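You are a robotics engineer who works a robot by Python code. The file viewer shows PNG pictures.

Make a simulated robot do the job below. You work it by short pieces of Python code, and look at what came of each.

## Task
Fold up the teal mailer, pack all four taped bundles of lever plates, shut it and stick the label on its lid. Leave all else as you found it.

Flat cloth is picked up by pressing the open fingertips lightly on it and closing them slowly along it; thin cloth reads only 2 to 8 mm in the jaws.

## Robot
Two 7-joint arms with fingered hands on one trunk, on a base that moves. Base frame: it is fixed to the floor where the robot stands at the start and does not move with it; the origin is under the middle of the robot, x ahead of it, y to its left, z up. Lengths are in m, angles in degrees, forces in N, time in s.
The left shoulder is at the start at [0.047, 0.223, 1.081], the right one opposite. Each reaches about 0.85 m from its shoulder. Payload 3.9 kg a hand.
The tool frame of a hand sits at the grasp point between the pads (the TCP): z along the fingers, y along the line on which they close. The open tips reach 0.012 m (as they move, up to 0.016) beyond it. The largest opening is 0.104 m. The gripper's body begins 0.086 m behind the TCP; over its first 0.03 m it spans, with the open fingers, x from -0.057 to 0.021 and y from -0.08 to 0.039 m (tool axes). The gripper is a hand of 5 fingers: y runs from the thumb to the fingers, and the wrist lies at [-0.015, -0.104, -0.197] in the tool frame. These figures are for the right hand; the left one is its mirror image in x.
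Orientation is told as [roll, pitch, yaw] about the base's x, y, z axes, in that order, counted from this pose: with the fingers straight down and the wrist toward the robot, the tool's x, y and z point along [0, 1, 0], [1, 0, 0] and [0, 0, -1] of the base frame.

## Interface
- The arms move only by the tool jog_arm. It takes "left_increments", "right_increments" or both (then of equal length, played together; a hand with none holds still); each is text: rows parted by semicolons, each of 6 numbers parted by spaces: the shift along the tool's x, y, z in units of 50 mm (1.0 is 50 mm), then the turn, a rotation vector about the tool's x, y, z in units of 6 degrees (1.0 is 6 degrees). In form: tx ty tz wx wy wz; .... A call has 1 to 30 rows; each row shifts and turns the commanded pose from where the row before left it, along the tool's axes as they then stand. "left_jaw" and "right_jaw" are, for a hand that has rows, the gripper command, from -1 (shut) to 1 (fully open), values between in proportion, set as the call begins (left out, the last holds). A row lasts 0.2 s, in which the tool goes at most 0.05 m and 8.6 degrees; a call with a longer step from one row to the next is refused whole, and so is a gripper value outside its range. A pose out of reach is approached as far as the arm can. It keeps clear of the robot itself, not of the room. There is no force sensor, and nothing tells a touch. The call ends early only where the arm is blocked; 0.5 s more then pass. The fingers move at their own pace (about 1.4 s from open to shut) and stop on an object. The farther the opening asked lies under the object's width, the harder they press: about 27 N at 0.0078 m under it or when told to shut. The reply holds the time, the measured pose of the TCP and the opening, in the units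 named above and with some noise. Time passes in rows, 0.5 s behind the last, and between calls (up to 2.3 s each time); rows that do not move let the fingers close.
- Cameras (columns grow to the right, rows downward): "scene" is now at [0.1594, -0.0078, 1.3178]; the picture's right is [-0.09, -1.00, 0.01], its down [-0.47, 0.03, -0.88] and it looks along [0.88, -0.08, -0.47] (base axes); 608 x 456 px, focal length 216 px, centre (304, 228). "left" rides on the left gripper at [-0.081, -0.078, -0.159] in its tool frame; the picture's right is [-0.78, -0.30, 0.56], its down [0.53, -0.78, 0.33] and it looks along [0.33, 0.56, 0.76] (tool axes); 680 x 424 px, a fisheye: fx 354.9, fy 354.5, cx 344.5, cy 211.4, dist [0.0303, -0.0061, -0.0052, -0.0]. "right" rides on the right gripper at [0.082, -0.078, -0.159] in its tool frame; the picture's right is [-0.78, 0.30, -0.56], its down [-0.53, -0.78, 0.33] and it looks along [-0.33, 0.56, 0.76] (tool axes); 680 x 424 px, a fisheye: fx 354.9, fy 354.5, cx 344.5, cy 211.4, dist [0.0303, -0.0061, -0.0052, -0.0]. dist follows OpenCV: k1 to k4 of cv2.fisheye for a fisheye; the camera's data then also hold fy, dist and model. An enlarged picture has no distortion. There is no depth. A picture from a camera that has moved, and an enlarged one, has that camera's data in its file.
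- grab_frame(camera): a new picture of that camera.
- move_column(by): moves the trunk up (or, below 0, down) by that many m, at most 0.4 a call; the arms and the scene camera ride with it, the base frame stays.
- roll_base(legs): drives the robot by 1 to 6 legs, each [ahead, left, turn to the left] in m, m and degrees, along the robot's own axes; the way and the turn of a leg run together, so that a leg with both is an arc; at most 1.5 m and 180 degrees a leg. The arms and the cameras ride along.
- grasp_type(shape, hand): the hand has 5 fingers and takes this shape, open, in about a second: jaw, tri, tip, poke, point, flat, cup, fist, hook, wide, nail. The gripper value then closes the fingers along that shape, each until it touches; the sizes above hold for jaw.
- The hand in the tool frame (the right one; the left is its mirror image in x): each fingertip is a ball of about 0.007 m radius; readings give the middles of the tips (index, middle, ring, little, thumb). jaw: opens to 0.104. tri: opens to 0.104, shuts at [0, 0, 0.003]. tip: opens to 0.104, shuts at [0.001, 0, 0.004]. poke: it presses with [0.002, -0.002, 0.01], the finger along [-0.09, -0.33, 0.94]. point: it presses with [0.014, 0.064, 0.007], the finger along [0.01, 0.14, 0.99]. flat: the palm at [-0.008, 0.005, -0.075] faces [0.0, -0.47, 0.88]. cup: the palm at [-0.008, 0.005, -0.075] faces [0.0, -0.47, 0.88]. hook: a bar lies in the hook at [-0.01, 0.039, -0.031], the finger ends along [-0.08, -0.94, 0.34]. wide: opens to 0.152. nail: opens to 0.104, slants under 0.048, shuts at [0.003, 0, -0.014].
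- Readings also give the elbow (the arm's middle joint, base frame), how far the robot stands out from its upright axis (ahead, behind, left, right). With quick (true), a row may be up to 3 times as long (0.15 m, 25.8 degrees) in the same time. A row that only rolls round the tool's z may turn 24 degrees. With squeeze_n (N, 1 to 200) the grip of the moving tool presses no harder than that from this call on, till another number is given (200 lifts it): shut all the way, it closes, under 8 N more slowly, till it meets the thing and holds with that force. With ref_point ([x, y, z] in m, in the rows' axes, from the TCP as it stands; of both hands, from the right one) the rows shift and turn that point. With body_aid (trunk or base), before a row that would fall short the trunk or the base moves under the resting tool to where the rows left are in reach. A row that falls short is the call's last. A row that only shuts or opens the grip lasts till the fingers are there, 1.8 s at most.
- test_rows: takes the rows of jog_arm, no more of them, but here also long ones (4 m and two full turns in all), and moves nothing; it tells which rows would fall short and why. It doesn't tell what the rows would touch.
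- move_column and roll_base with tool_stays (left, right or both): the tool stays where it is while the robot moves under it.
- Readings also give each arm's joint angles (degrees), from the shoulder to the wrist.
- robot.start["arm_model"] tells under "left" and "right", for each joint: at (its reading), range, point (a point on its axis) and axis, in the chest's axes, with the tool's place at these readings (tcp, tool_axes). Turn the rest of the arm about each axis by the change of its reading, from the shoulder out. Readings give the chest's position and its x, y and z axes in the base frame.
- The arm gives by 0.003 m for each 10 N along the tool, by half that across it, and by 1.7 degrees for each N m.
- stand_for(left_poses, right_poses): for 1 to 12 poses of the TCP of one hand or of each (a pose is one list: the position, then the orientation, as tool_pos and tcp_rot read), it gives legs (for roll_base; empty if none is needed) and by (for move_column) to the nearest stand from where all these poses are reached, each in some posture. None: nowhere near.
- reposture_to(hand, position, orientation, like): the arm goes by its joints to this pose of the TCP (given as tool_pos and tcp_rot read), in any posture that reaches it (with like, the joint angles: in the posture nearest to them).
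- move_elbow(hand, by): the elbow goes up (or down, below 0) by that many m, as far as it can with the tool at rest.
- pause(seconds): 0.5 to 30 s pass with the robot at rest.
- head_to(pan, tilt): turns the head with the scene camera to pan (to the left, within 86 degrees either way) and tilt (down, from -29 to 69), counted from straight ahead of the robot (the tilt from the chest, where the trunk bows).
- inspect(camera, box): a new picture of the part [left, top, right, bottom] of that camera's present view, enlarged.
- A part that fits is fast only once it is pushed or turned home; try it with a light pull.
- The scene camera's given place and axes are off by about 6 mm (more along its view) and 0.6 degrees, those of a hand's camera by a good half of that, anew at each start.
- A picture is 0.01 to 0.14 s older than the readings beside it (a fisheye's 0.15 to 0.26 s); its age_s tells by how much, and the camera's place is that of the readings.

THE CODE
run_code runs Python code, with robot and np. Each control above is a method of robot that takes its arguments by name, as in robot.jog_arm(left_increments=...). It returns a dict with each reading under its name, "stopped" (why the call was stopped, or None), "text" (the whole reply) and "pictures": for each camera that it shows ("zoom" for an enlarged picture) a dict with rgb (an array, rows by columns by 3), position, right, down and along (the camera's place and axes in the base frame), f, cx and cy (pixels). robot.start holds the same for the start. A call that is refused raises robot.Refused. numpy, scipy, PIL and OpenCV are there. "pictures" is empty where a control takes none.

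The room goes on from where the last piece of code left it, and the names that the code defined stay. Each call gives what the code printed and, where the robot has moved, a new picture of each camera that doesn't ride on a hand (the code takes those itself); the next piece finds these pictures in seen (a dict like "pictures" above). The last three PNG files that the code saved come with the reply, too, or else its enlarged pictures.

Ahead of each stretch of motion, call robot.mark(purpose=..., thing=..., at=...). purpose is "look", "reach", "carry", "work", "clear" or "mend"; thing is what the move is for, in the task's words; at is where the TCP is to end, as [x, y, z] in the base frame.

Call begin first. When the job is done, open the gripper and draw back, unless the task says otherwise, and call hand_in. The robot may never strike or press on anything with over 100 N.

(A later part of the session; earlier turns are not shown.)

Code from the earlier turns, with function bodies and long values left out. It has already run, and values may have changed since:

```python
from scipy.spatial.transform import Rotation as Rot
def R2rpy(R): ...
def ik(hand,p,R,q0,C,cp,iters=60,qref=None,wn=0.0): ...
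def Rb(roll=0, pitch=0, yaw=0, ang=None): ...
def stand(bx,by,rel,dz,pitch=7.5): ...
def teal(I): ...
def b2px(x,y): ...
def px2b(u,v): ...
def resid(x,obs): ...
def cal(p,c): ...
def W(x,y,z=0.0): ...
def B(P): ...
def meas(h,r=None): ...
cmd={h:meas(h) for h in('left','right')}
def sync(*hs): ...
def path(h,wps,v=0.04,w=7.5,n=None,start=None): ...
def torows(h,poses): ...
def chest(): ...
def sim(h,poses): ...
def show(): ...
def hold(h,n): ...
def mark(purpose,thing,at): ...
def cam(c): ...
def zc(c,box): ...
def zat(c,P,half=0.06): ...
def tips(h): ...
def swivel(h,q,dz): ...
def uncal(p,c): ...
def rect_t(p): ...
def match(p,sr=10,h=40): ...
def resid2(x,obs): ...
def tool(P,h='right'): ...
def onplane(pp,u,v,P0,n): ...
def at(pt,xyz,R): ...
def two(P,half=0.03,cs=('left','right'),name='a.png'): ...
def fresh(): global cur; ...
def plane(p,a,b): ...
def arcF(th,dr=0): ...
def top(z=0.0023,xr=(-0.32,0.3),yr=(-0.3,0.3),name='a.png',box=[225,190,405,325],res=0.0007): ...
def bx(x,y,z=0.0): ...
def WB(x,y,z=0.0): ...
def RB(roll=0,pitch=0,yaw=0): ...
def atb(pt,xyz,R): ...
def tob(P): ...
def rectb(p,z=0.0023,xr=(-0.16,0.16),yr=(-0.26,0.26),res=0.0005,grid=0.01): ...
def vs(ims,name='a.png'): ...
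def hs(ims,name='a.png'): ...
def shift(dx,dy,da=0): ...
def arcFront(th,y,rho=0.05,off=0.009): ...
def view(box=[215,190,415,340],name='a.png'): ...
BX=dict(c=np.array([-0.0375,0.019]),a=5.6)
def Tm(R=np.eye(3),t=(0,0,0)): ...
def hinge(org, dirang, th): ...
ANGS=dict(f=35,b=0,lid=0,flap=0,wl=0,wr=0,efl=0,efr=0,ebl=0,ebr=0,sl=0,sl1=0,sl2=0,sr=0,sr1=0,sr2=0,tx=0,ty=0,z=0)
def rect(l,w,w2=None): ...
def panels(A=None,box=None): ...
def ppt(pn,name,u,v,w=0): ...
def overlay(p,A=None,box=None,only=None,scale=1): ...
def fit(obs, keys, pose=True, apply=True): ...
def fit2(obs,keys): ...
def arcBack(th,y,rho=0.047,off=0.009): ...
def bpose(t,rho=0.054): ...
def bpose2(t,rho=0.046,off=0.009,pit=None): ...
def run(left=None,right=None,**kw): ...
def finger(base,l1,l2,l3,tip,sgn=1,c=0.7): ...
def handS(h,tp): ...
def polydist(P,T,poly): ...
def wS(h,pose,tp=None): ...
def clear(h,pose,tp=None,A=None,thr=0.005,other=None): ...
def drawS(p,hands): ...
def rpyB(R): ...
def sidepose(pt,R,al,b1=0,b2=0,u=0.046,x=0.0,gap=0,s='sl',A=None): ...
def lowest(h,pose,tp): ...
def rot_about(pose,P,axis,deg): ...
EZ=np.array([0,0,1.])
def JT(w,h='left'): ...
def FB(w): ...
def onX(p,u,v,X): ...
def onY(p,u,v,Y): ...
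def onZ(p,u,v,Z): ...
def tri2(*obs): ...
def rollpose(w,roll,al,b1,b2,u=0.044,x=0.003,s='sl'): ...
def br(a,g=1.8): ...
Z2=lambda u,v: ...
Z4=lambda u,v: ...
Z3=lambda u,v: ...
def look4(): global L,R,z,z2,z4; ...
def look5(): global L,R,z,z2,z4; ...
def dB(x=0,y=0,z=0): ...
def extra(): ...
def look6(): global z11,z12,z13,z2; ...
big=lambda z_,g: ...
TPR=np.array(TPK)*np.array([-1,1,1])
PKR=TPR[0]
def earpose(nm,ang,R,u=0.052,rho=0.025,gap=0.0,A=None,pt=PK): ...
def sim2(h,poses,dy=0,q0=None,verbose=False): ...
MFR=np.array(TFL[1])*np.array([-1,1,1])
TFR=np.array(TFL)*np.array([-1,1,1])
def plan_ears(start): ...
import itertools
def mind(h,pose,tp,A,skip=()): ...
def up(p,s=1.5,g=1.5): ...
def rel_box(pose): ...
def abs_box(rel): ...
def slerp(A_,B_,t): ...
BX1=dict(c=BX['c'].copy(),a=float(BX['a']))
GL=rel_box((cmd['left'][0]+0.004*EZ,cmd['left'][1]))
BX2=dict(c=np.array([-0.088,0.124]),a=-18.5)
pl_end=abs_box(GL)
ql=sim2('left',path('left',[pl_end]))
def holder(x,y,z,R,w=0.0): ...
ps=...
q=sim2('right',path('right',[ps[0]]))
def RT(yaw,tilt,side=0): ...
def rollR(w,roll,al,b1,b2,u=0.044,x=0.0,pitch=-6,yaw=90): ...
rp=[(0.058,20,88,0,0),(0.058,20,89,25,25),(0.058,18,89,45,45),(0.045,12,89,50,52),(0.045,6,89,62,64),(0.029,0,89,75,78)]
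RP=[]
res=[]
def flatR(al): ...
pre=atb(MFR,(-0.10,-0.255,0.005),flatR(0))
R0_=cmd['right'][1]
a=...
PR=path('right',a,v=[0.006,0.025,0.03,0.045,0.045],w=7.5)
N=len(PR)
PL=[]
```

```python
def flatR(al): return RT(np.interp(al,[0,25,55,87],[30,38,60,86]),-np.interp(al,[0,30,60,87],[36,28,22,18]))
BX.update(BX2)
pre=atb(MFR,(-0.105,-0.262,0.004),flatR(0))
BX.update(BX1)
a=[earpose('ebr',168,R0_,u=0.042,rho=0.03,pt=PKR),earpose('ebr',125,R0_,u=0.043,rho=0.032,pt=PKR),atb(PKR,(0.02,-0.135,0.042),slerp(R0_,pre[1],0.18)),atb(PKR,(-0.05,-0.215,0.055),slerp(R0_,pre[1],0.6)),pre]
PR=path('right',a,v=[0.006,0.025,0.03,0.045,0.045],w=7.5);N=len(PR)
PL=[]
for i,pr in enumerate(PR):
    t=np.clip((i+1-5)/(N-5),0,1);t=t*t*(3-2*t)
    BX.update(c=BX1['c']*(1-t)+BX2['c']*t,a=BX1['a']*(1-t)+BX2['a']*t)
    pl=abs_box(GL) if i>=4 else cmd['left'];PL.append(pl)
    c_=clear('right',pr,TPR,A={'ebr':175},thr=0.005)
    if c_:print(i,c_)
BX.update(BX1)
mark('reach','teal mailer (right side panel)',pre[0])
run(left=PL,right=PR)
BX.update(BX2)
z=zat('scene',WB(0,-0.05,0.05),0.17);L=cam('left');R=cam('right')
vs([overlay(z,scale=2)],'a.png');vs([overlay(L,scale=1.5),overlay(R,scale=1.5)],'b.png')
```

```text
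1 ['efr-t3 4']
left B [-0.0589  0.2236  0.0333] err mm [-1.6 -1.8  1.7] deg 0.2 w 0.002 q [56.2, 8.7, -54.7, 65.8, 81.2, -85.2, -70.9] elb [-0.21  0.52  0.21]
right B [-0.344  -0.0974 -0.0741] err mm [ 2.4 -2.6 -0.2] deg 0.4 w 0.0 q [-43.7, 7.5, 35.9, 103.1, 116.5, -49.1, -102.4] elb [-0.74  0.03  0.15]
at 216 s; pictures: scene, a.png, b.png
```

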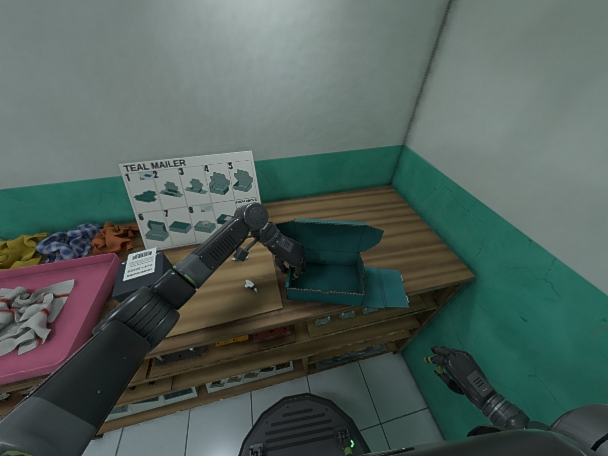

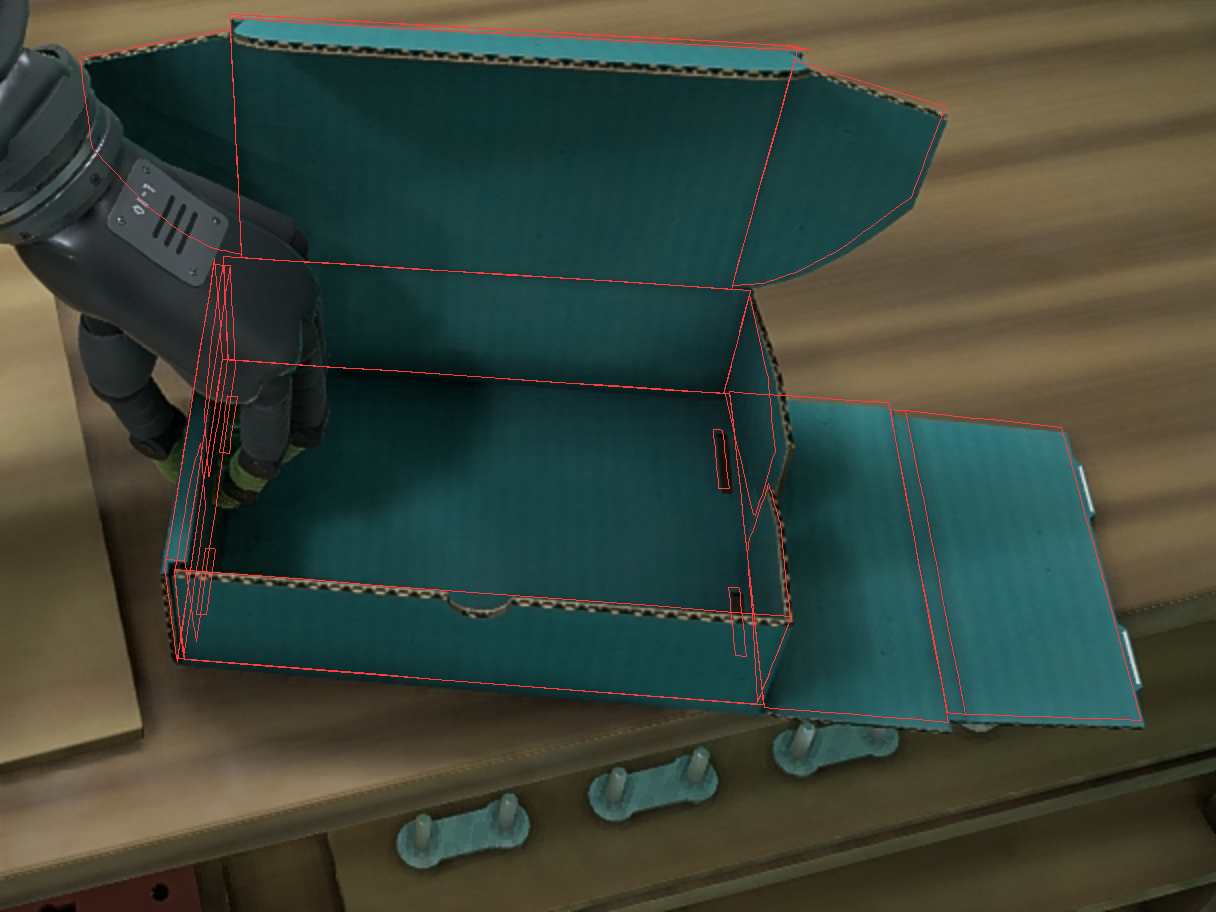

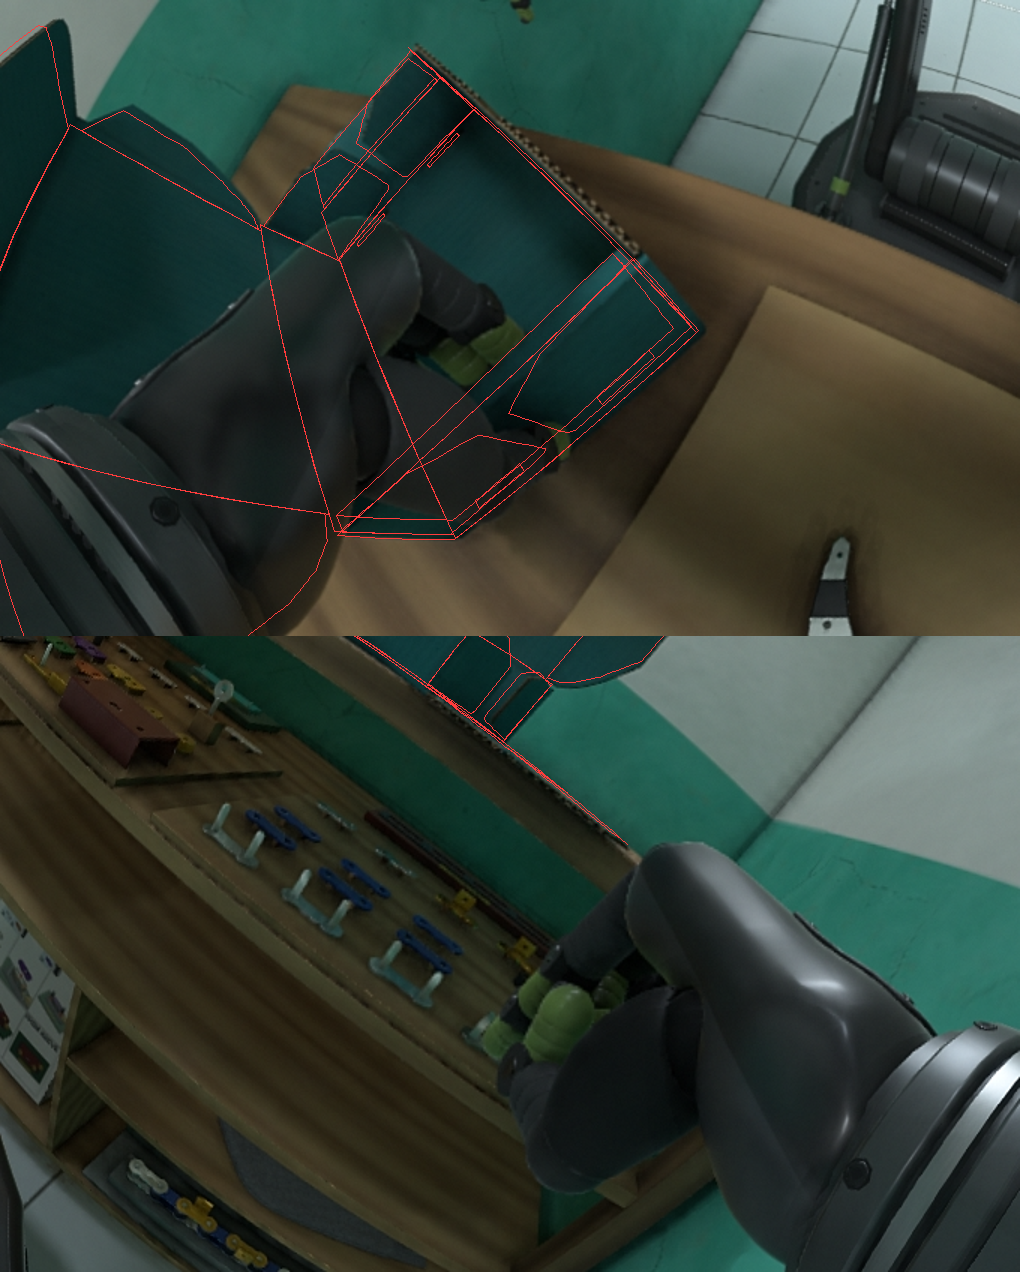

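```python
ANGS['ebr']=79
jv=lambda w:-1+2*w/0.104
RH=RB(-6,-8,-12);H=holder(0.006,0.02,0.0092,RH,0.0)
p0=cmd['left'];t0=tob(p0[0]);print(t0)
wp=[(WB(t0[0]-0.002,0.105,0.06),slerp(p0[1],RB(0,-12,-92),0.7)),(WB(-0.014,0.102,0.088),RB(-2,-20,-82)),(WB(-0.014,0.06,0.09),RB(-5,-18,-45)),(WB(0.0,0.026,0.06),RB(-6,-10,-16))]
P1=path('left',wp,v=0.025,w=8)
for p in P1: print(tob(p[0]).round(3),clear('left',p,JT(0.03),thr=0.008))
P2=path('left',[(H[0]+0.01*EZ,RH),(H[0]-0.007*EZ,RH)],v=[0.02,0.008],start=wp[-1])
for p in P2: print(tob(p[0]).round(3),clear('left',p,JT(0.0),thr=0.008))
sim2('left',P1+P2)
```

```text
[-0.003   0.1059  0.0316]
[-0.003  0.106  0.043] ['sl2-i3 7']
[-0.005  0.105  0.061] []
[-0.009  0.104  0.077] []
[-0.013  0.103  0.087] []
[-0.014  0.1    0.089] []
[-0.015  0.093  0.089] ['sl1-t3 7']
[-0.015  0.084  0.09 ] ['sl-t3 8', 'sl1-t3 5', 'sl2-t3 7']
[-0.015  0.074  0.09 ] ['sl1-t3 8']
[-0.014  0.064  0.09 ] []
[-0.013  0.055  0.089] []
[-0.011  0.047  0.084] []
[-0.007  0.039  0.076] []
[-0.002  0.03   0.065] []
[0.    0.026 0.06 ] []
[0.004 0.024 0.051] []
[0.011 0.02  0.034] []
[0.013 0.019 0.023] []
[0.013 0.019 0.014] ['base-t3 1', 'base-m3 1', 'table-t3 3']
[0.013 0.019 0.008] ['base-t3 -5', 'base-m3 -5', 'table-t3 -3']
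[0.013 0.019 0.006] ['base-t3 -7', 'base-m3 -6', 'table-t3 -5']
left n 20 end q [ 26.  -4. -46.  92.  -0. -67.  27.] maxerr 0.0001 q4 71.0 110.0 q6min -83.0 elbow Y min 0.461 z min 0.094
at 216 s; pictures: none, as the robot has not moved
```

```python
mark('reach','teal mailer (hold its floor down)',H[0])
run(left=[(p0[0]+0.002*EZ,p0[1])]+P1,left_jaw=jv(0.03),quiet=True)
run(left=P2,left_jaw=-1)
mark('reach','teal mailer (right side panel)',cmd['right'][0])
cur=robot.grasp_type(shape='flat',hand='right');print(cur['right_fingertips'],cur['right_gripper_width'])
z=zat('scene',WB(0,-0.07,0.04),0.18);L=cam('left');R=cam('right')
vs([overlay(z,scale=2)],'a.png');vs([overlay(L,scale=1.5),overlay(R,scale=1.5)],'b.png')
print([tob(t).round(4) for t in tips('left')],[tob(t).round(4) for t in tips('right')])
```

```text
left B [-0.0689  0.1334  0.012 ] err mm [ 0.5 -4.2  5.6] deg 0.7 w 0.0 q [29.6, -0.8, -51.1, 92.4, 1.9, -67.7, 32.3] elb [-0.32  0.48  0.1 ]
right B [-0.3437 -0.0978 -0.0746] err mm [ 2.7 -3.  -0.7] deg 0.4 w 0.0 q [-43.5, 7.6, 35.8, 103.1, 116.4, -48.9, -102.2] elb [-0.74  0.03  0.15]
[[0.0108, 0.0911, -0.0174], [-0.0105, 0.099, -0.0126], [-0.0323, 0.0928, -0.0195], [-0.0553, 0.0668, -0.0276], [0.043, 0.0556, -0.0458]] 0.0
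[array([0.0174, 0.0092, 0.0077]), array([0.0176, 0.0263, 0.0078]), array([0.0244, 0.0434, 0.0094]), array([0.0264, 0.0581, 0.0205]), array([0.0159, 0.0176, 0.0103])] [array([-0.1243, -0.2498, -0.0057]), array([-0.1056, -0.2635, -0.0051]), array([-0.1024, -0.2869, -0.0033]), array([-0.1131, -0.3197, -0.0121]), array([-0.1797, -0.2449, -0.0034])]
at 222 s; pictures: scene, a.png, b.png
```

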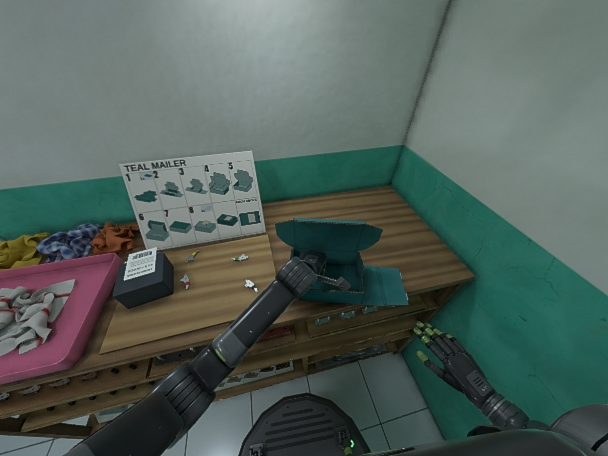

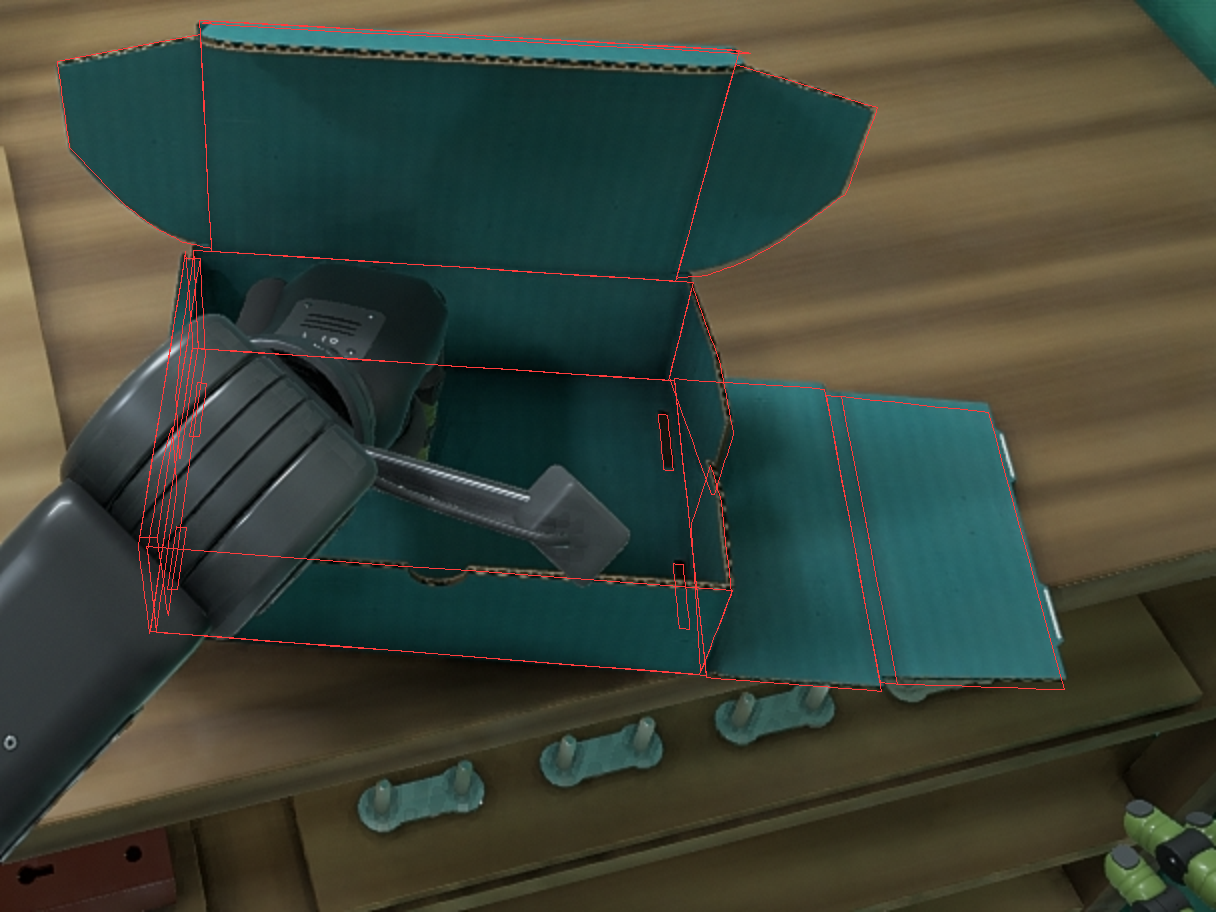

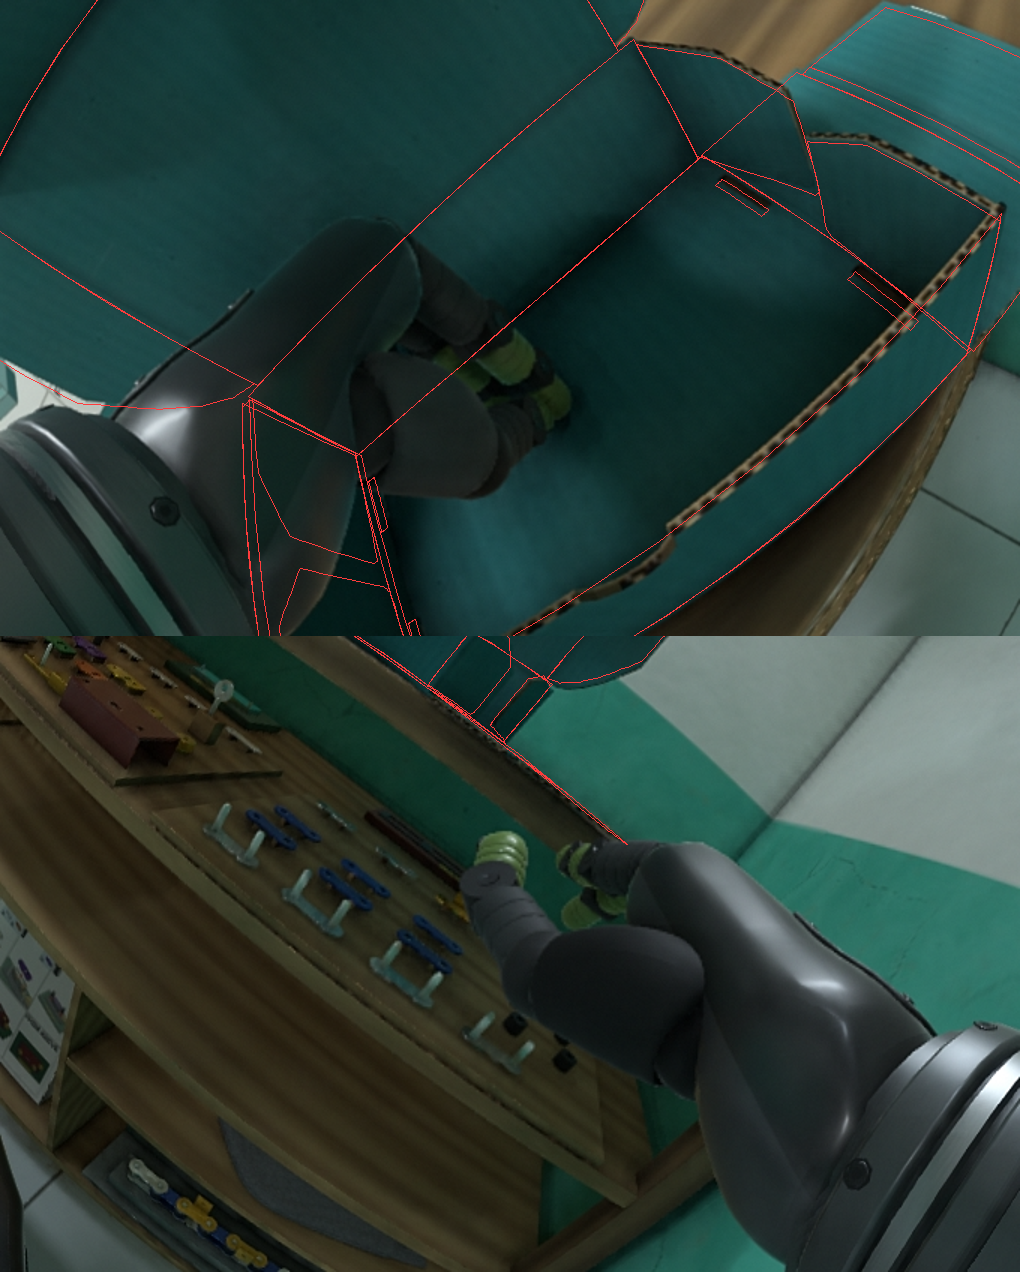

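```python
def contact(h,pose,tp,A,nm,gap=0.0):
    pn=panels({**ANGS,**A});T,poly=pn[nm];n=T[:3,2];p=pose[0].copy()
    for k in range(6):
        P,r,N=wS(h,(p,pose[1]),tp);Q=(P-T[:3,3])@T[:3,:3]
        d=polydist(P,T,poly)-r;i=d.argmin();p=p+n*(d[i]-gap)*(0.8 if k else 1)
    return (p,pose[1])
oth=wS('left',meas('left'))
als=[0,8,18,30,45,60,74,87]
def flatpose(al,gap=0): return contact('right',sidepose(MFR,flatR(al),al,u=0.046,x=np.interp(al,[0,50,87],[-0.04,-0.036,-0.01]),s='sr',gap=0.004),TFR,{'sr':al},'sr2',gap)
arc=[flatpose(al) for al in als]
under=flatpose(0,0.008);ent=(under[0]+dB(-0.035,-0.022,-0.001),under[1])
def benchd(h,pose,tp):
    P,r,N=wS(h,pose,tp);Pb=np.array([B(p) for p in P]);dx=np.maximum(-0.183-Pb[:,0],0);dz=np.maximum(Pb[:,2],0);d=np.hypot(dx,dz)-r;i=d.argmin();return round(float(d[i])*1000,1),N[i]
for al,p in zip([0,0]+als,[ent,under]+arc): print(al,tob(p[0]+p[1]@MFR).round(3),benchd('right',p,TFR),clear('right',p,TFR,A={'sr':al},thr=0.004,other=oth))
PA=path('right',[ent,under],v=[0.02,0.015])
for p in PA: print(clear('right',p,TFR,thr=0.006))
PB=path('right',arc,v=0.018,w=6.5,start=under);print(len(PB))
run(right=PA+PB,test=True)
```

```text
0 [-0.075 -0.247 -0.023] (47.5, 'm3') []
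0 [-0.04  -0.225 -0.022] (7.3, 'm3') []
0 [-0.04  -0.225 -0.013] (7.3, 'm3') ['sr2-m2 -0', 'sr2-m3 1']
8 [-0.039 -0.226  0.004] (7.5, 'm3') ['sr2-m2 -0', 'sr2-m3 1']
18 [-0.039 -0.223  0.026] (21.5, 'm3') ['sr2-i3 -0', 'sr2-m2 1']
30 [-0.038 -0.216  0.049] (42.5, 'm3') ['sr2-i3 -0', 'sr2-i2 3']
45 [-0.036 -0.2    0.076] (69.3, 'm3') ['sr2-i3 0', 'sr2-i2 4']
60 [-0.029 -0.174  0.1  ] (92.5, 'm3') ['sr2-i3 0', 'sr2-m3 1']
74 [-0.019 -0.148  0.113] (106.1, 'm3') ['sr2-m3 0']
87 [-0.01  -0.122  0.12 ] (112.6, 'm3') ['sr2-m3 -0']
[]
[]
[]
[]
[]
[]
14
right n 20 end q [ -0.  61.  -1.  98. 113. -71. -74.] maxerr 0.0001 q6min -71.0 elbow Y min -0.221 z min 0.112
every row is in reach
right fingertips at the last pose, as now bent (base frame): [[0.593, 0.012, 0.916], [0.616, 0.018, 0.914], [0.636, 0.008, 0.918], [0.656, -0.023, 0.918], [0.556, -0.027, 0.932]]
at 222 s; pictures: scene
```

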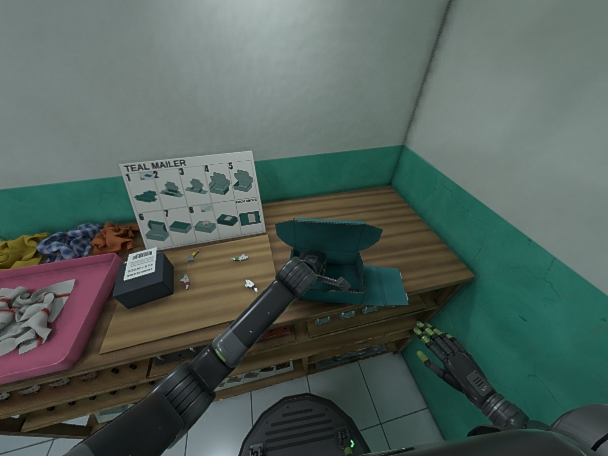

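```python
mark('reach','teal mailer (right side panel)',under[0])
run(right=PA)
print(cur['right_fingertips']);print([tob(t).round(4) for t in tips('right')],[B(t).round(3)[0] for t in tips('right')])
z=zat('scene',WB(-0.02,-0.19,0.0),0.1);R=cam('right')
vs([overlay(z,scale=1.5)],'a.png');vs([overlay(R,scale=1.5)],'b.png')
```

```text
left B [-0.0684  0.135   0.0107] err mm [ 1.  -2.5  4.3] deg 0.6 w 0.0 q [29.5, -0.9, -51.2, 92.3, 1.5, -67.7, 32.4] elb [-0.32  0.48  0.1 ]
right B [-0.2739 -0.0834 -0.098 ] err mm [-0.9 -3.1  2. ] deg 0.5 w 0.0 q [-35.9, 13.6, 24.6, 98.8, 115.5, -37.7, -101.7] elb [-0.7   0.    0.13]
[[0.0114, 0.0925, -0.0218], [-0.011, 0.1067, -0.0189], [-0.0328, 0.0966, -0.0236], [-0.0548, 0.0765, -0.0362], [0.0414, 0.0573, -0.0473]]
[array([-0.0625, -0.2149, -0.0259]), array([-0.0398, -0.2276, -0.0201]), array([-0.0382, -0.2519, -0.0223]), array([-0.0475, -0.2828, -0.0241]), array([-0.1151, -0.2109, -0.0258])] [np.float64(-0.215), np.float64(-0.198), np.float64(-0.204), np.float64(-0.223), np.float64(-0.264)]
at 224 s; pictures: scene, a.png, b.png
```

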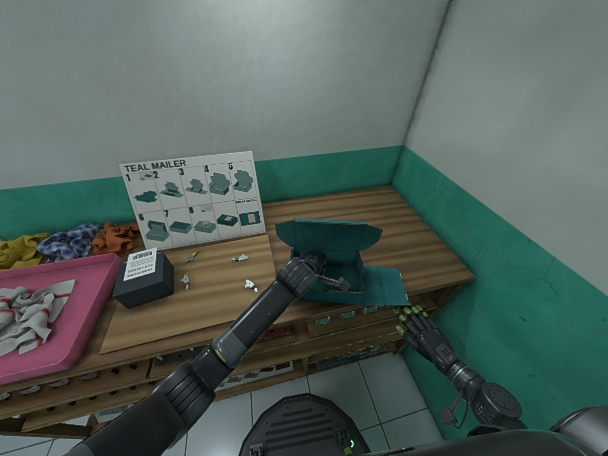

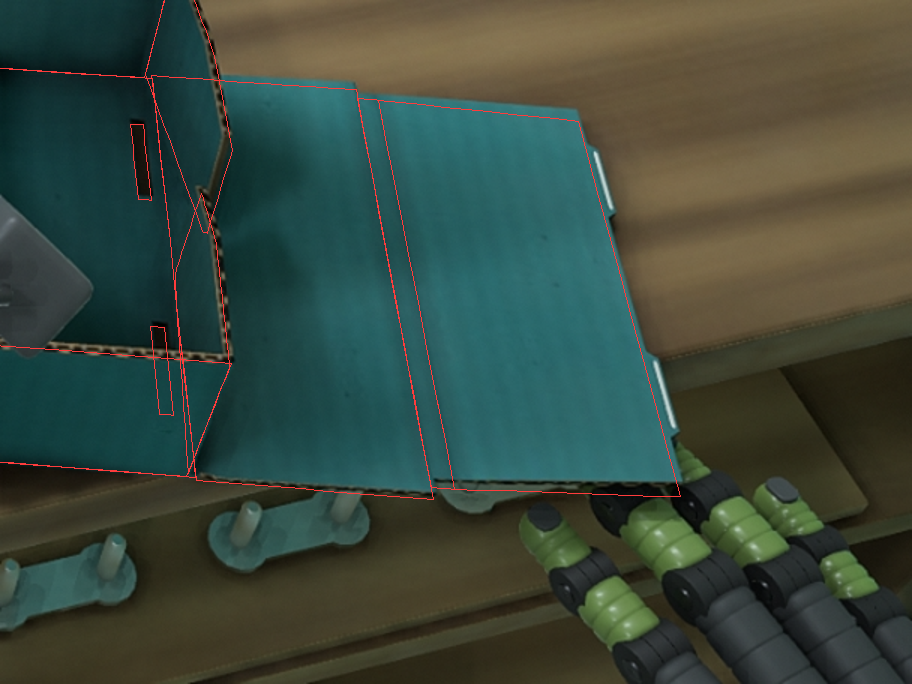

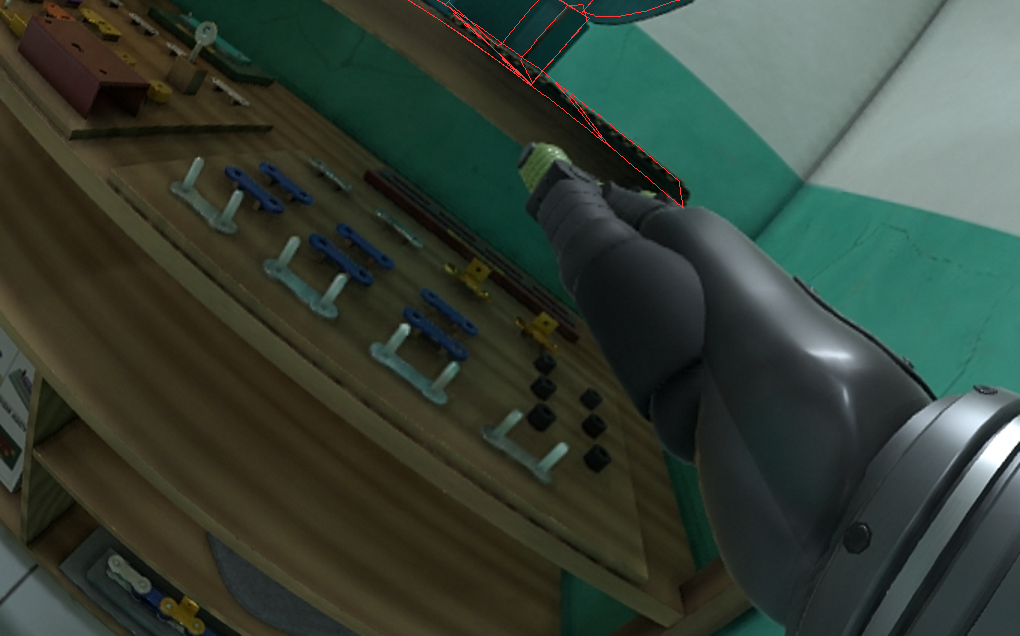

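```python
mark('work','teal mailer (raise right side wall)',arc[-1][0])
PB=path('right',arc[:5],v=0.018,w=6.5)
run(right=PB)
ANGS['sr']=45
z=zat('scene',WB(0,-0.12,0.04),0.13);L=cam('left');R=cam('right')
vs([overlay(z,scale=2)],'a.png');vs([overlay(L,scale=1.5),overlay(R,scale=1.5)],'b.png')
```

```text
left B [-0.0681  0.1348  0.0107] err mm [ 1.3 -2.7  4.3] deg 0.6 w 0.0 q [29.5, -0.8, -51.2, 92.5, 1.6, -67.7, 32.4] elb [-0.32  0.48  0.1 ]
right B [-0.2649 -0.0965  0.0133] err mm [ 0.6 -2.5 -0.8] deg 0.3 w 0.0959 q [-44.5, 44.3, 28.6, 112.7, 111.2, -43.3, -74.2] elb [-0.69 -0.15  0.22]
at 226 s; pictures: scene, a.png, b.png
```

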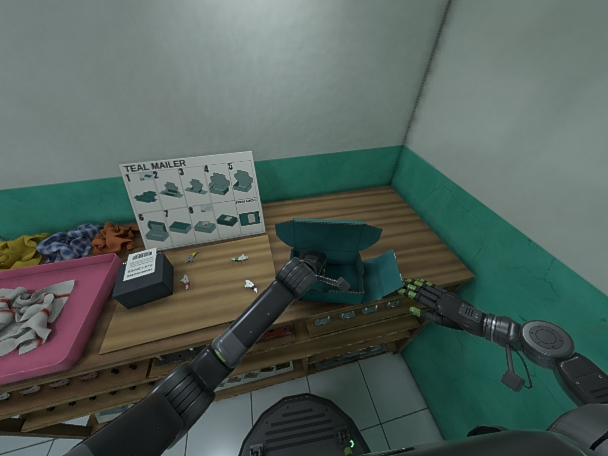

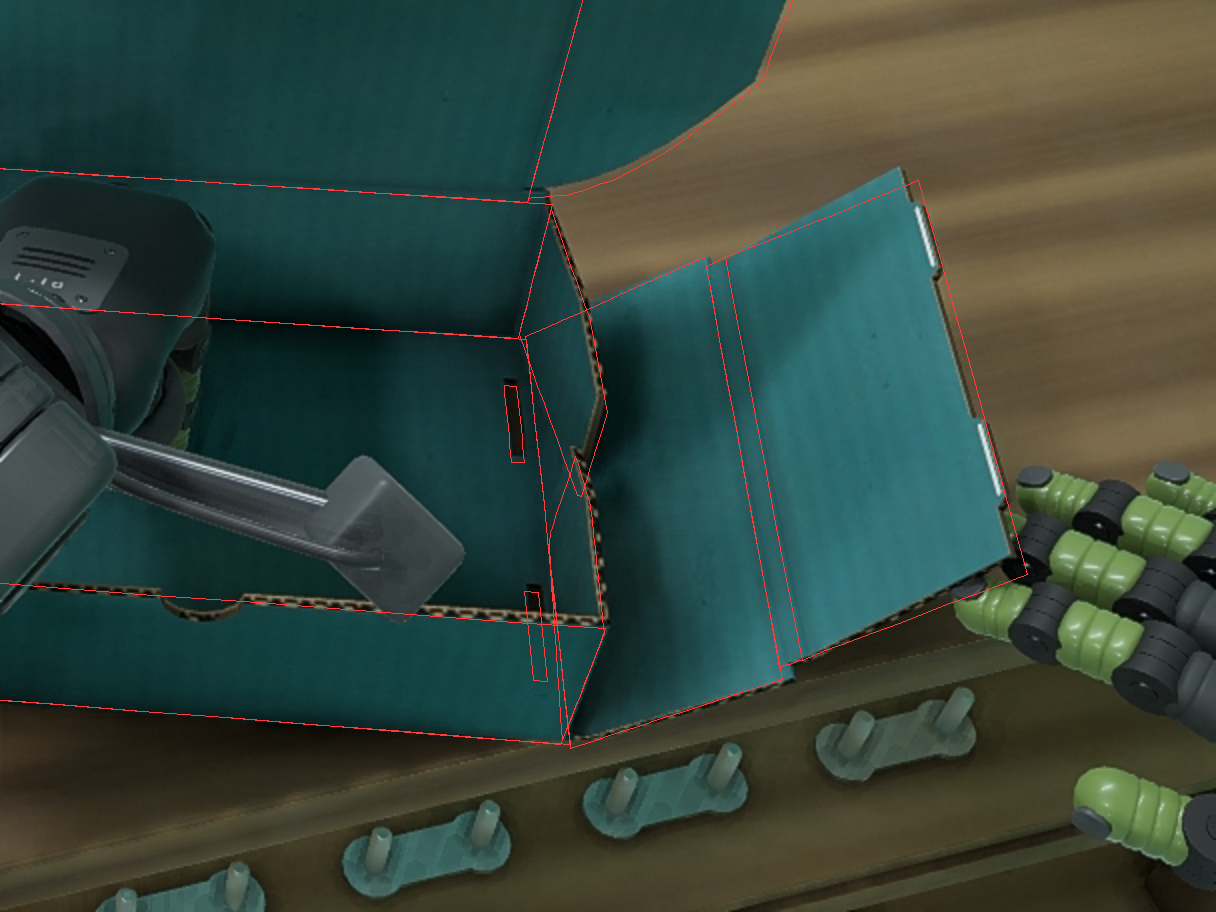

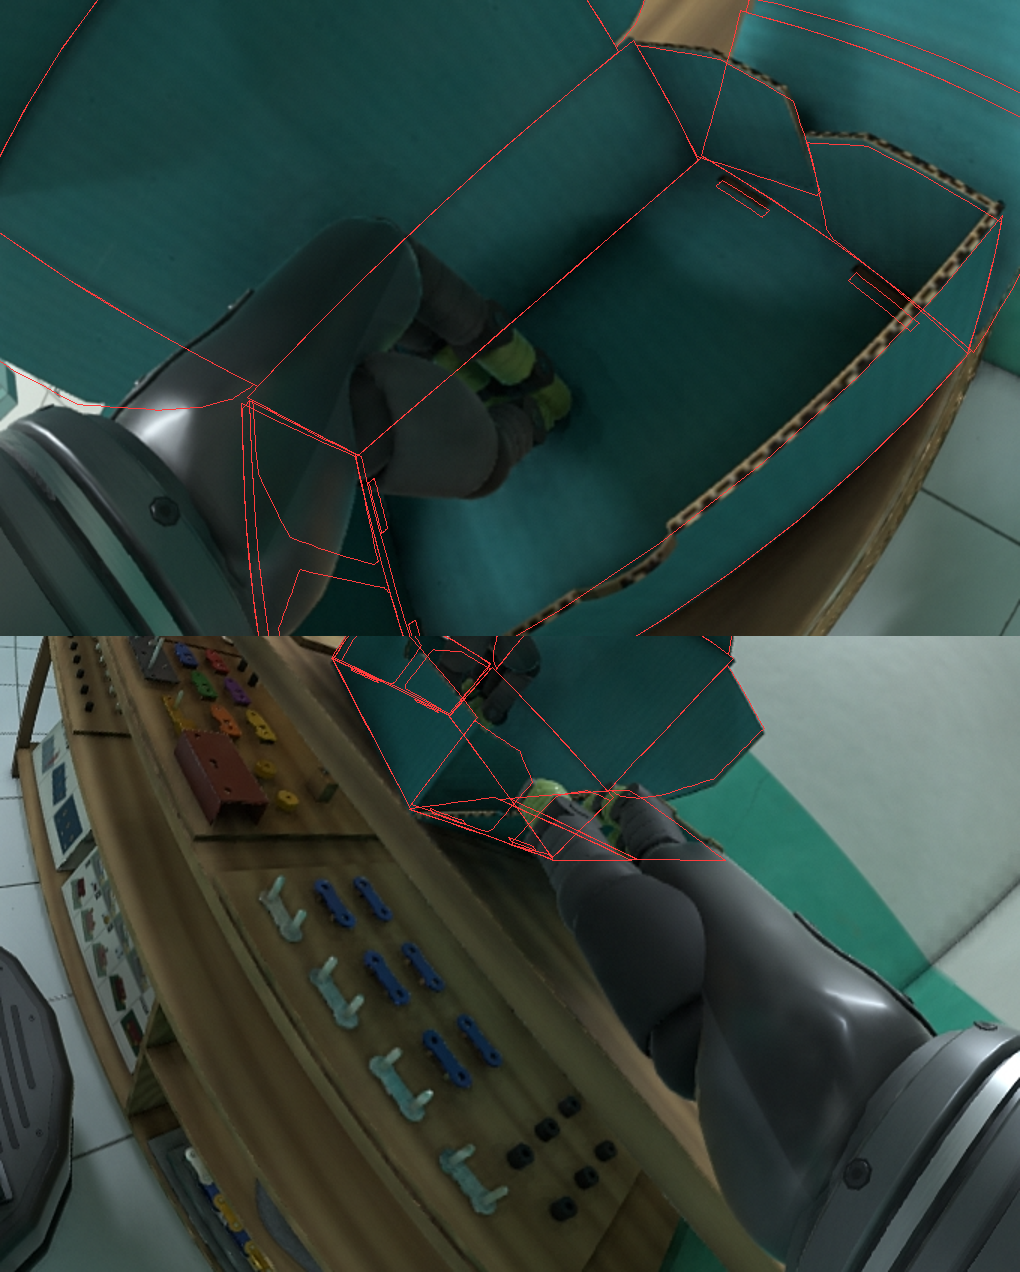

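```python
PB=path('right',arc[5:],v=0.016,w=7)
run(right=PB)
ANGS['sr']=87
z=zat('scene',WB(0,-0.09,0.06),0.13);L=cam('left');R=cam('right')
vs([overlay(z,scale=2)],'a.png');vs([overlay(L,scale=1.5),overlay(R,scale=1.5)],'b.png')
print([tob(t).round(4) for t in tips('right')])
```

```text
left B [-0.0681  0.1348  0.0107] err mm [ 1.3 -2.7  4.3] deg 0.6 w 0.0 q [29.5, -0.7, -51.2, 92.8, 1.5, -67.9, 32.4] elb [-0.32  0.48  0.1 ]
right B [-0.1838 -0.0763  0.0686] err mm [-0.4 -3.9 -0. ] deg 0.1 w 0.0001 q [-0.6, 67.0, -5.2, 98.0, 119.2, -65.8, -77.2] elb [-0.53 -0.23  0.25]
[array([-0.0338, -0.1347,  0.1237]), array([-0.0092, -0.1262,  0.1218]), array([ 0.0113, -0.1383,  0.121 ]), array([ 0.0318, -0.1633,  0.1274]), array([-0.0659, -0.1784,  0.1308])]
at 231 s; pictures: scene, a.png, b.png
```

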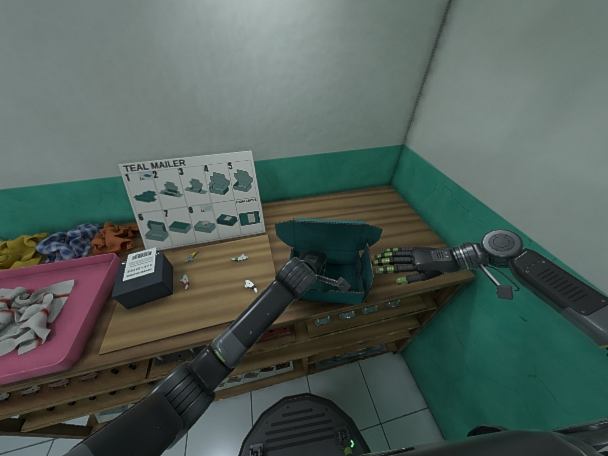

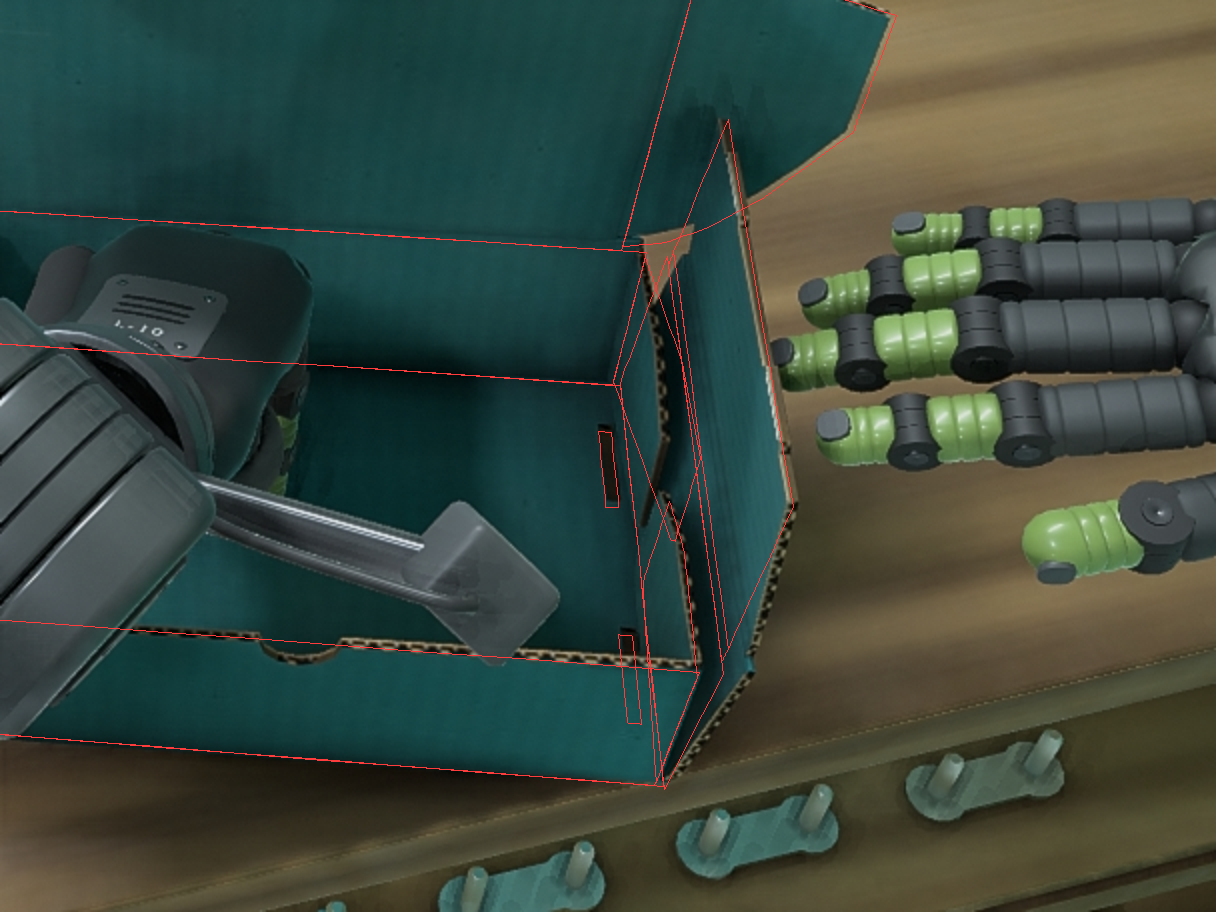

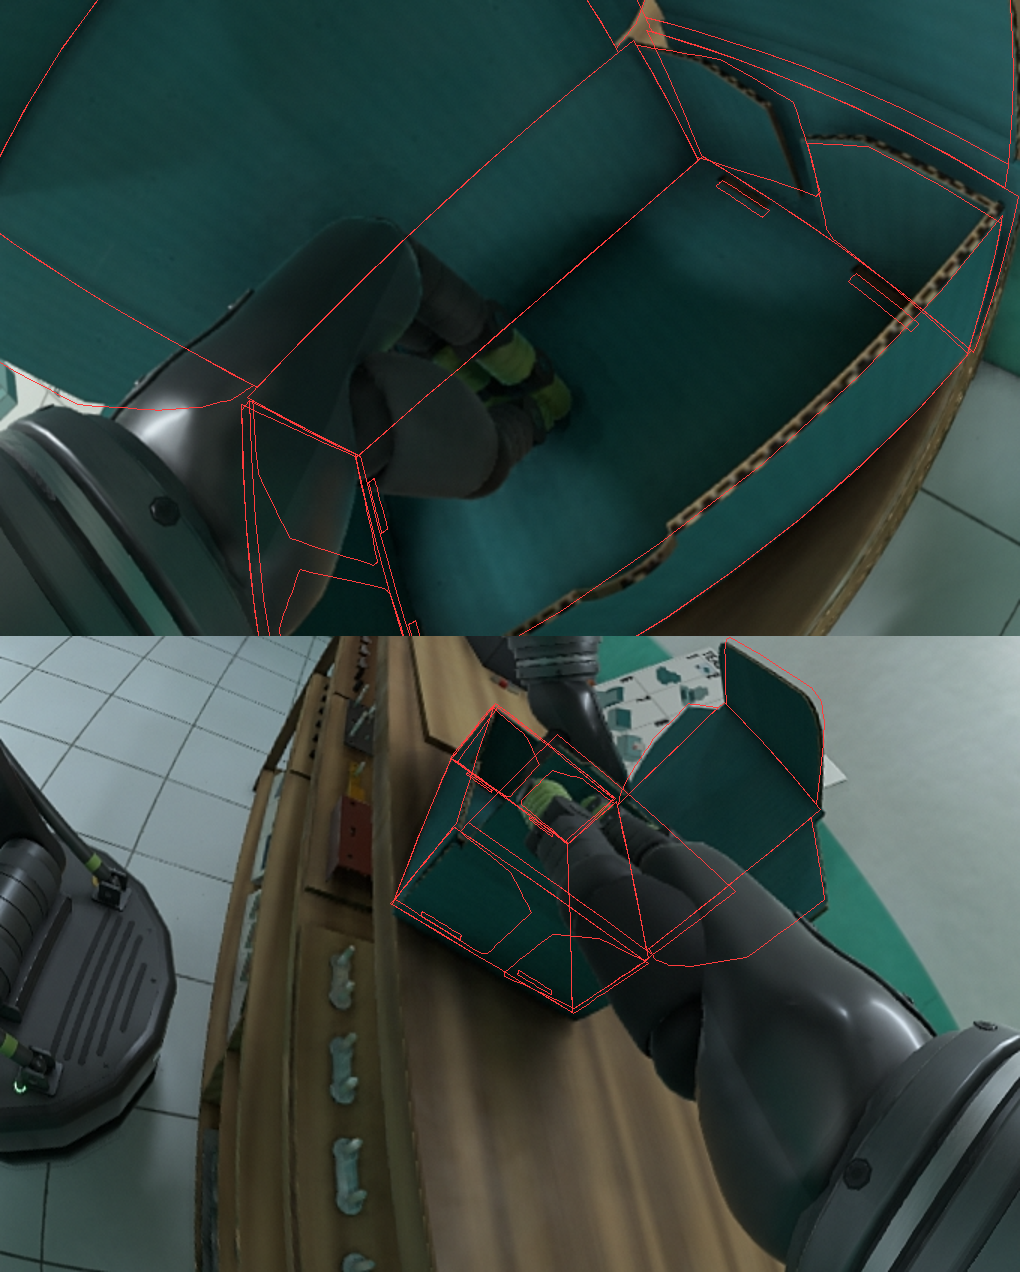

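```python
ANGS['ebr']=88
mark('work','teal mailer (roll right inner wall)',WB(-0.006,-0.1025,0.035))
cur=robot.grasp_type(shape='jaw',hand='right');print(cur['right_gripper_width'])
z=zat('scene',WB(0,-0.12,0.06),0.13);L=cam('left');R=cam('right')
vs([up(z,2)],'a.png');vs([up(L,1.5),up(R,1.5)],'b.png')
print([tob(t).round(4) for t in tips('right')])
```

```text
0.0984
[array([-0.0287, -0.1649,  0.0832]), array([-0.012 , -0.159 ,  0.0858]), array([ 0.0053, -0.1618,  0.0907]), array([ 0.0213, -0.1714,  0.1097]), array([-0.0411, -0.2689,  0.0485])]
at 233 s; pictures: scene, a.png, b.png
```

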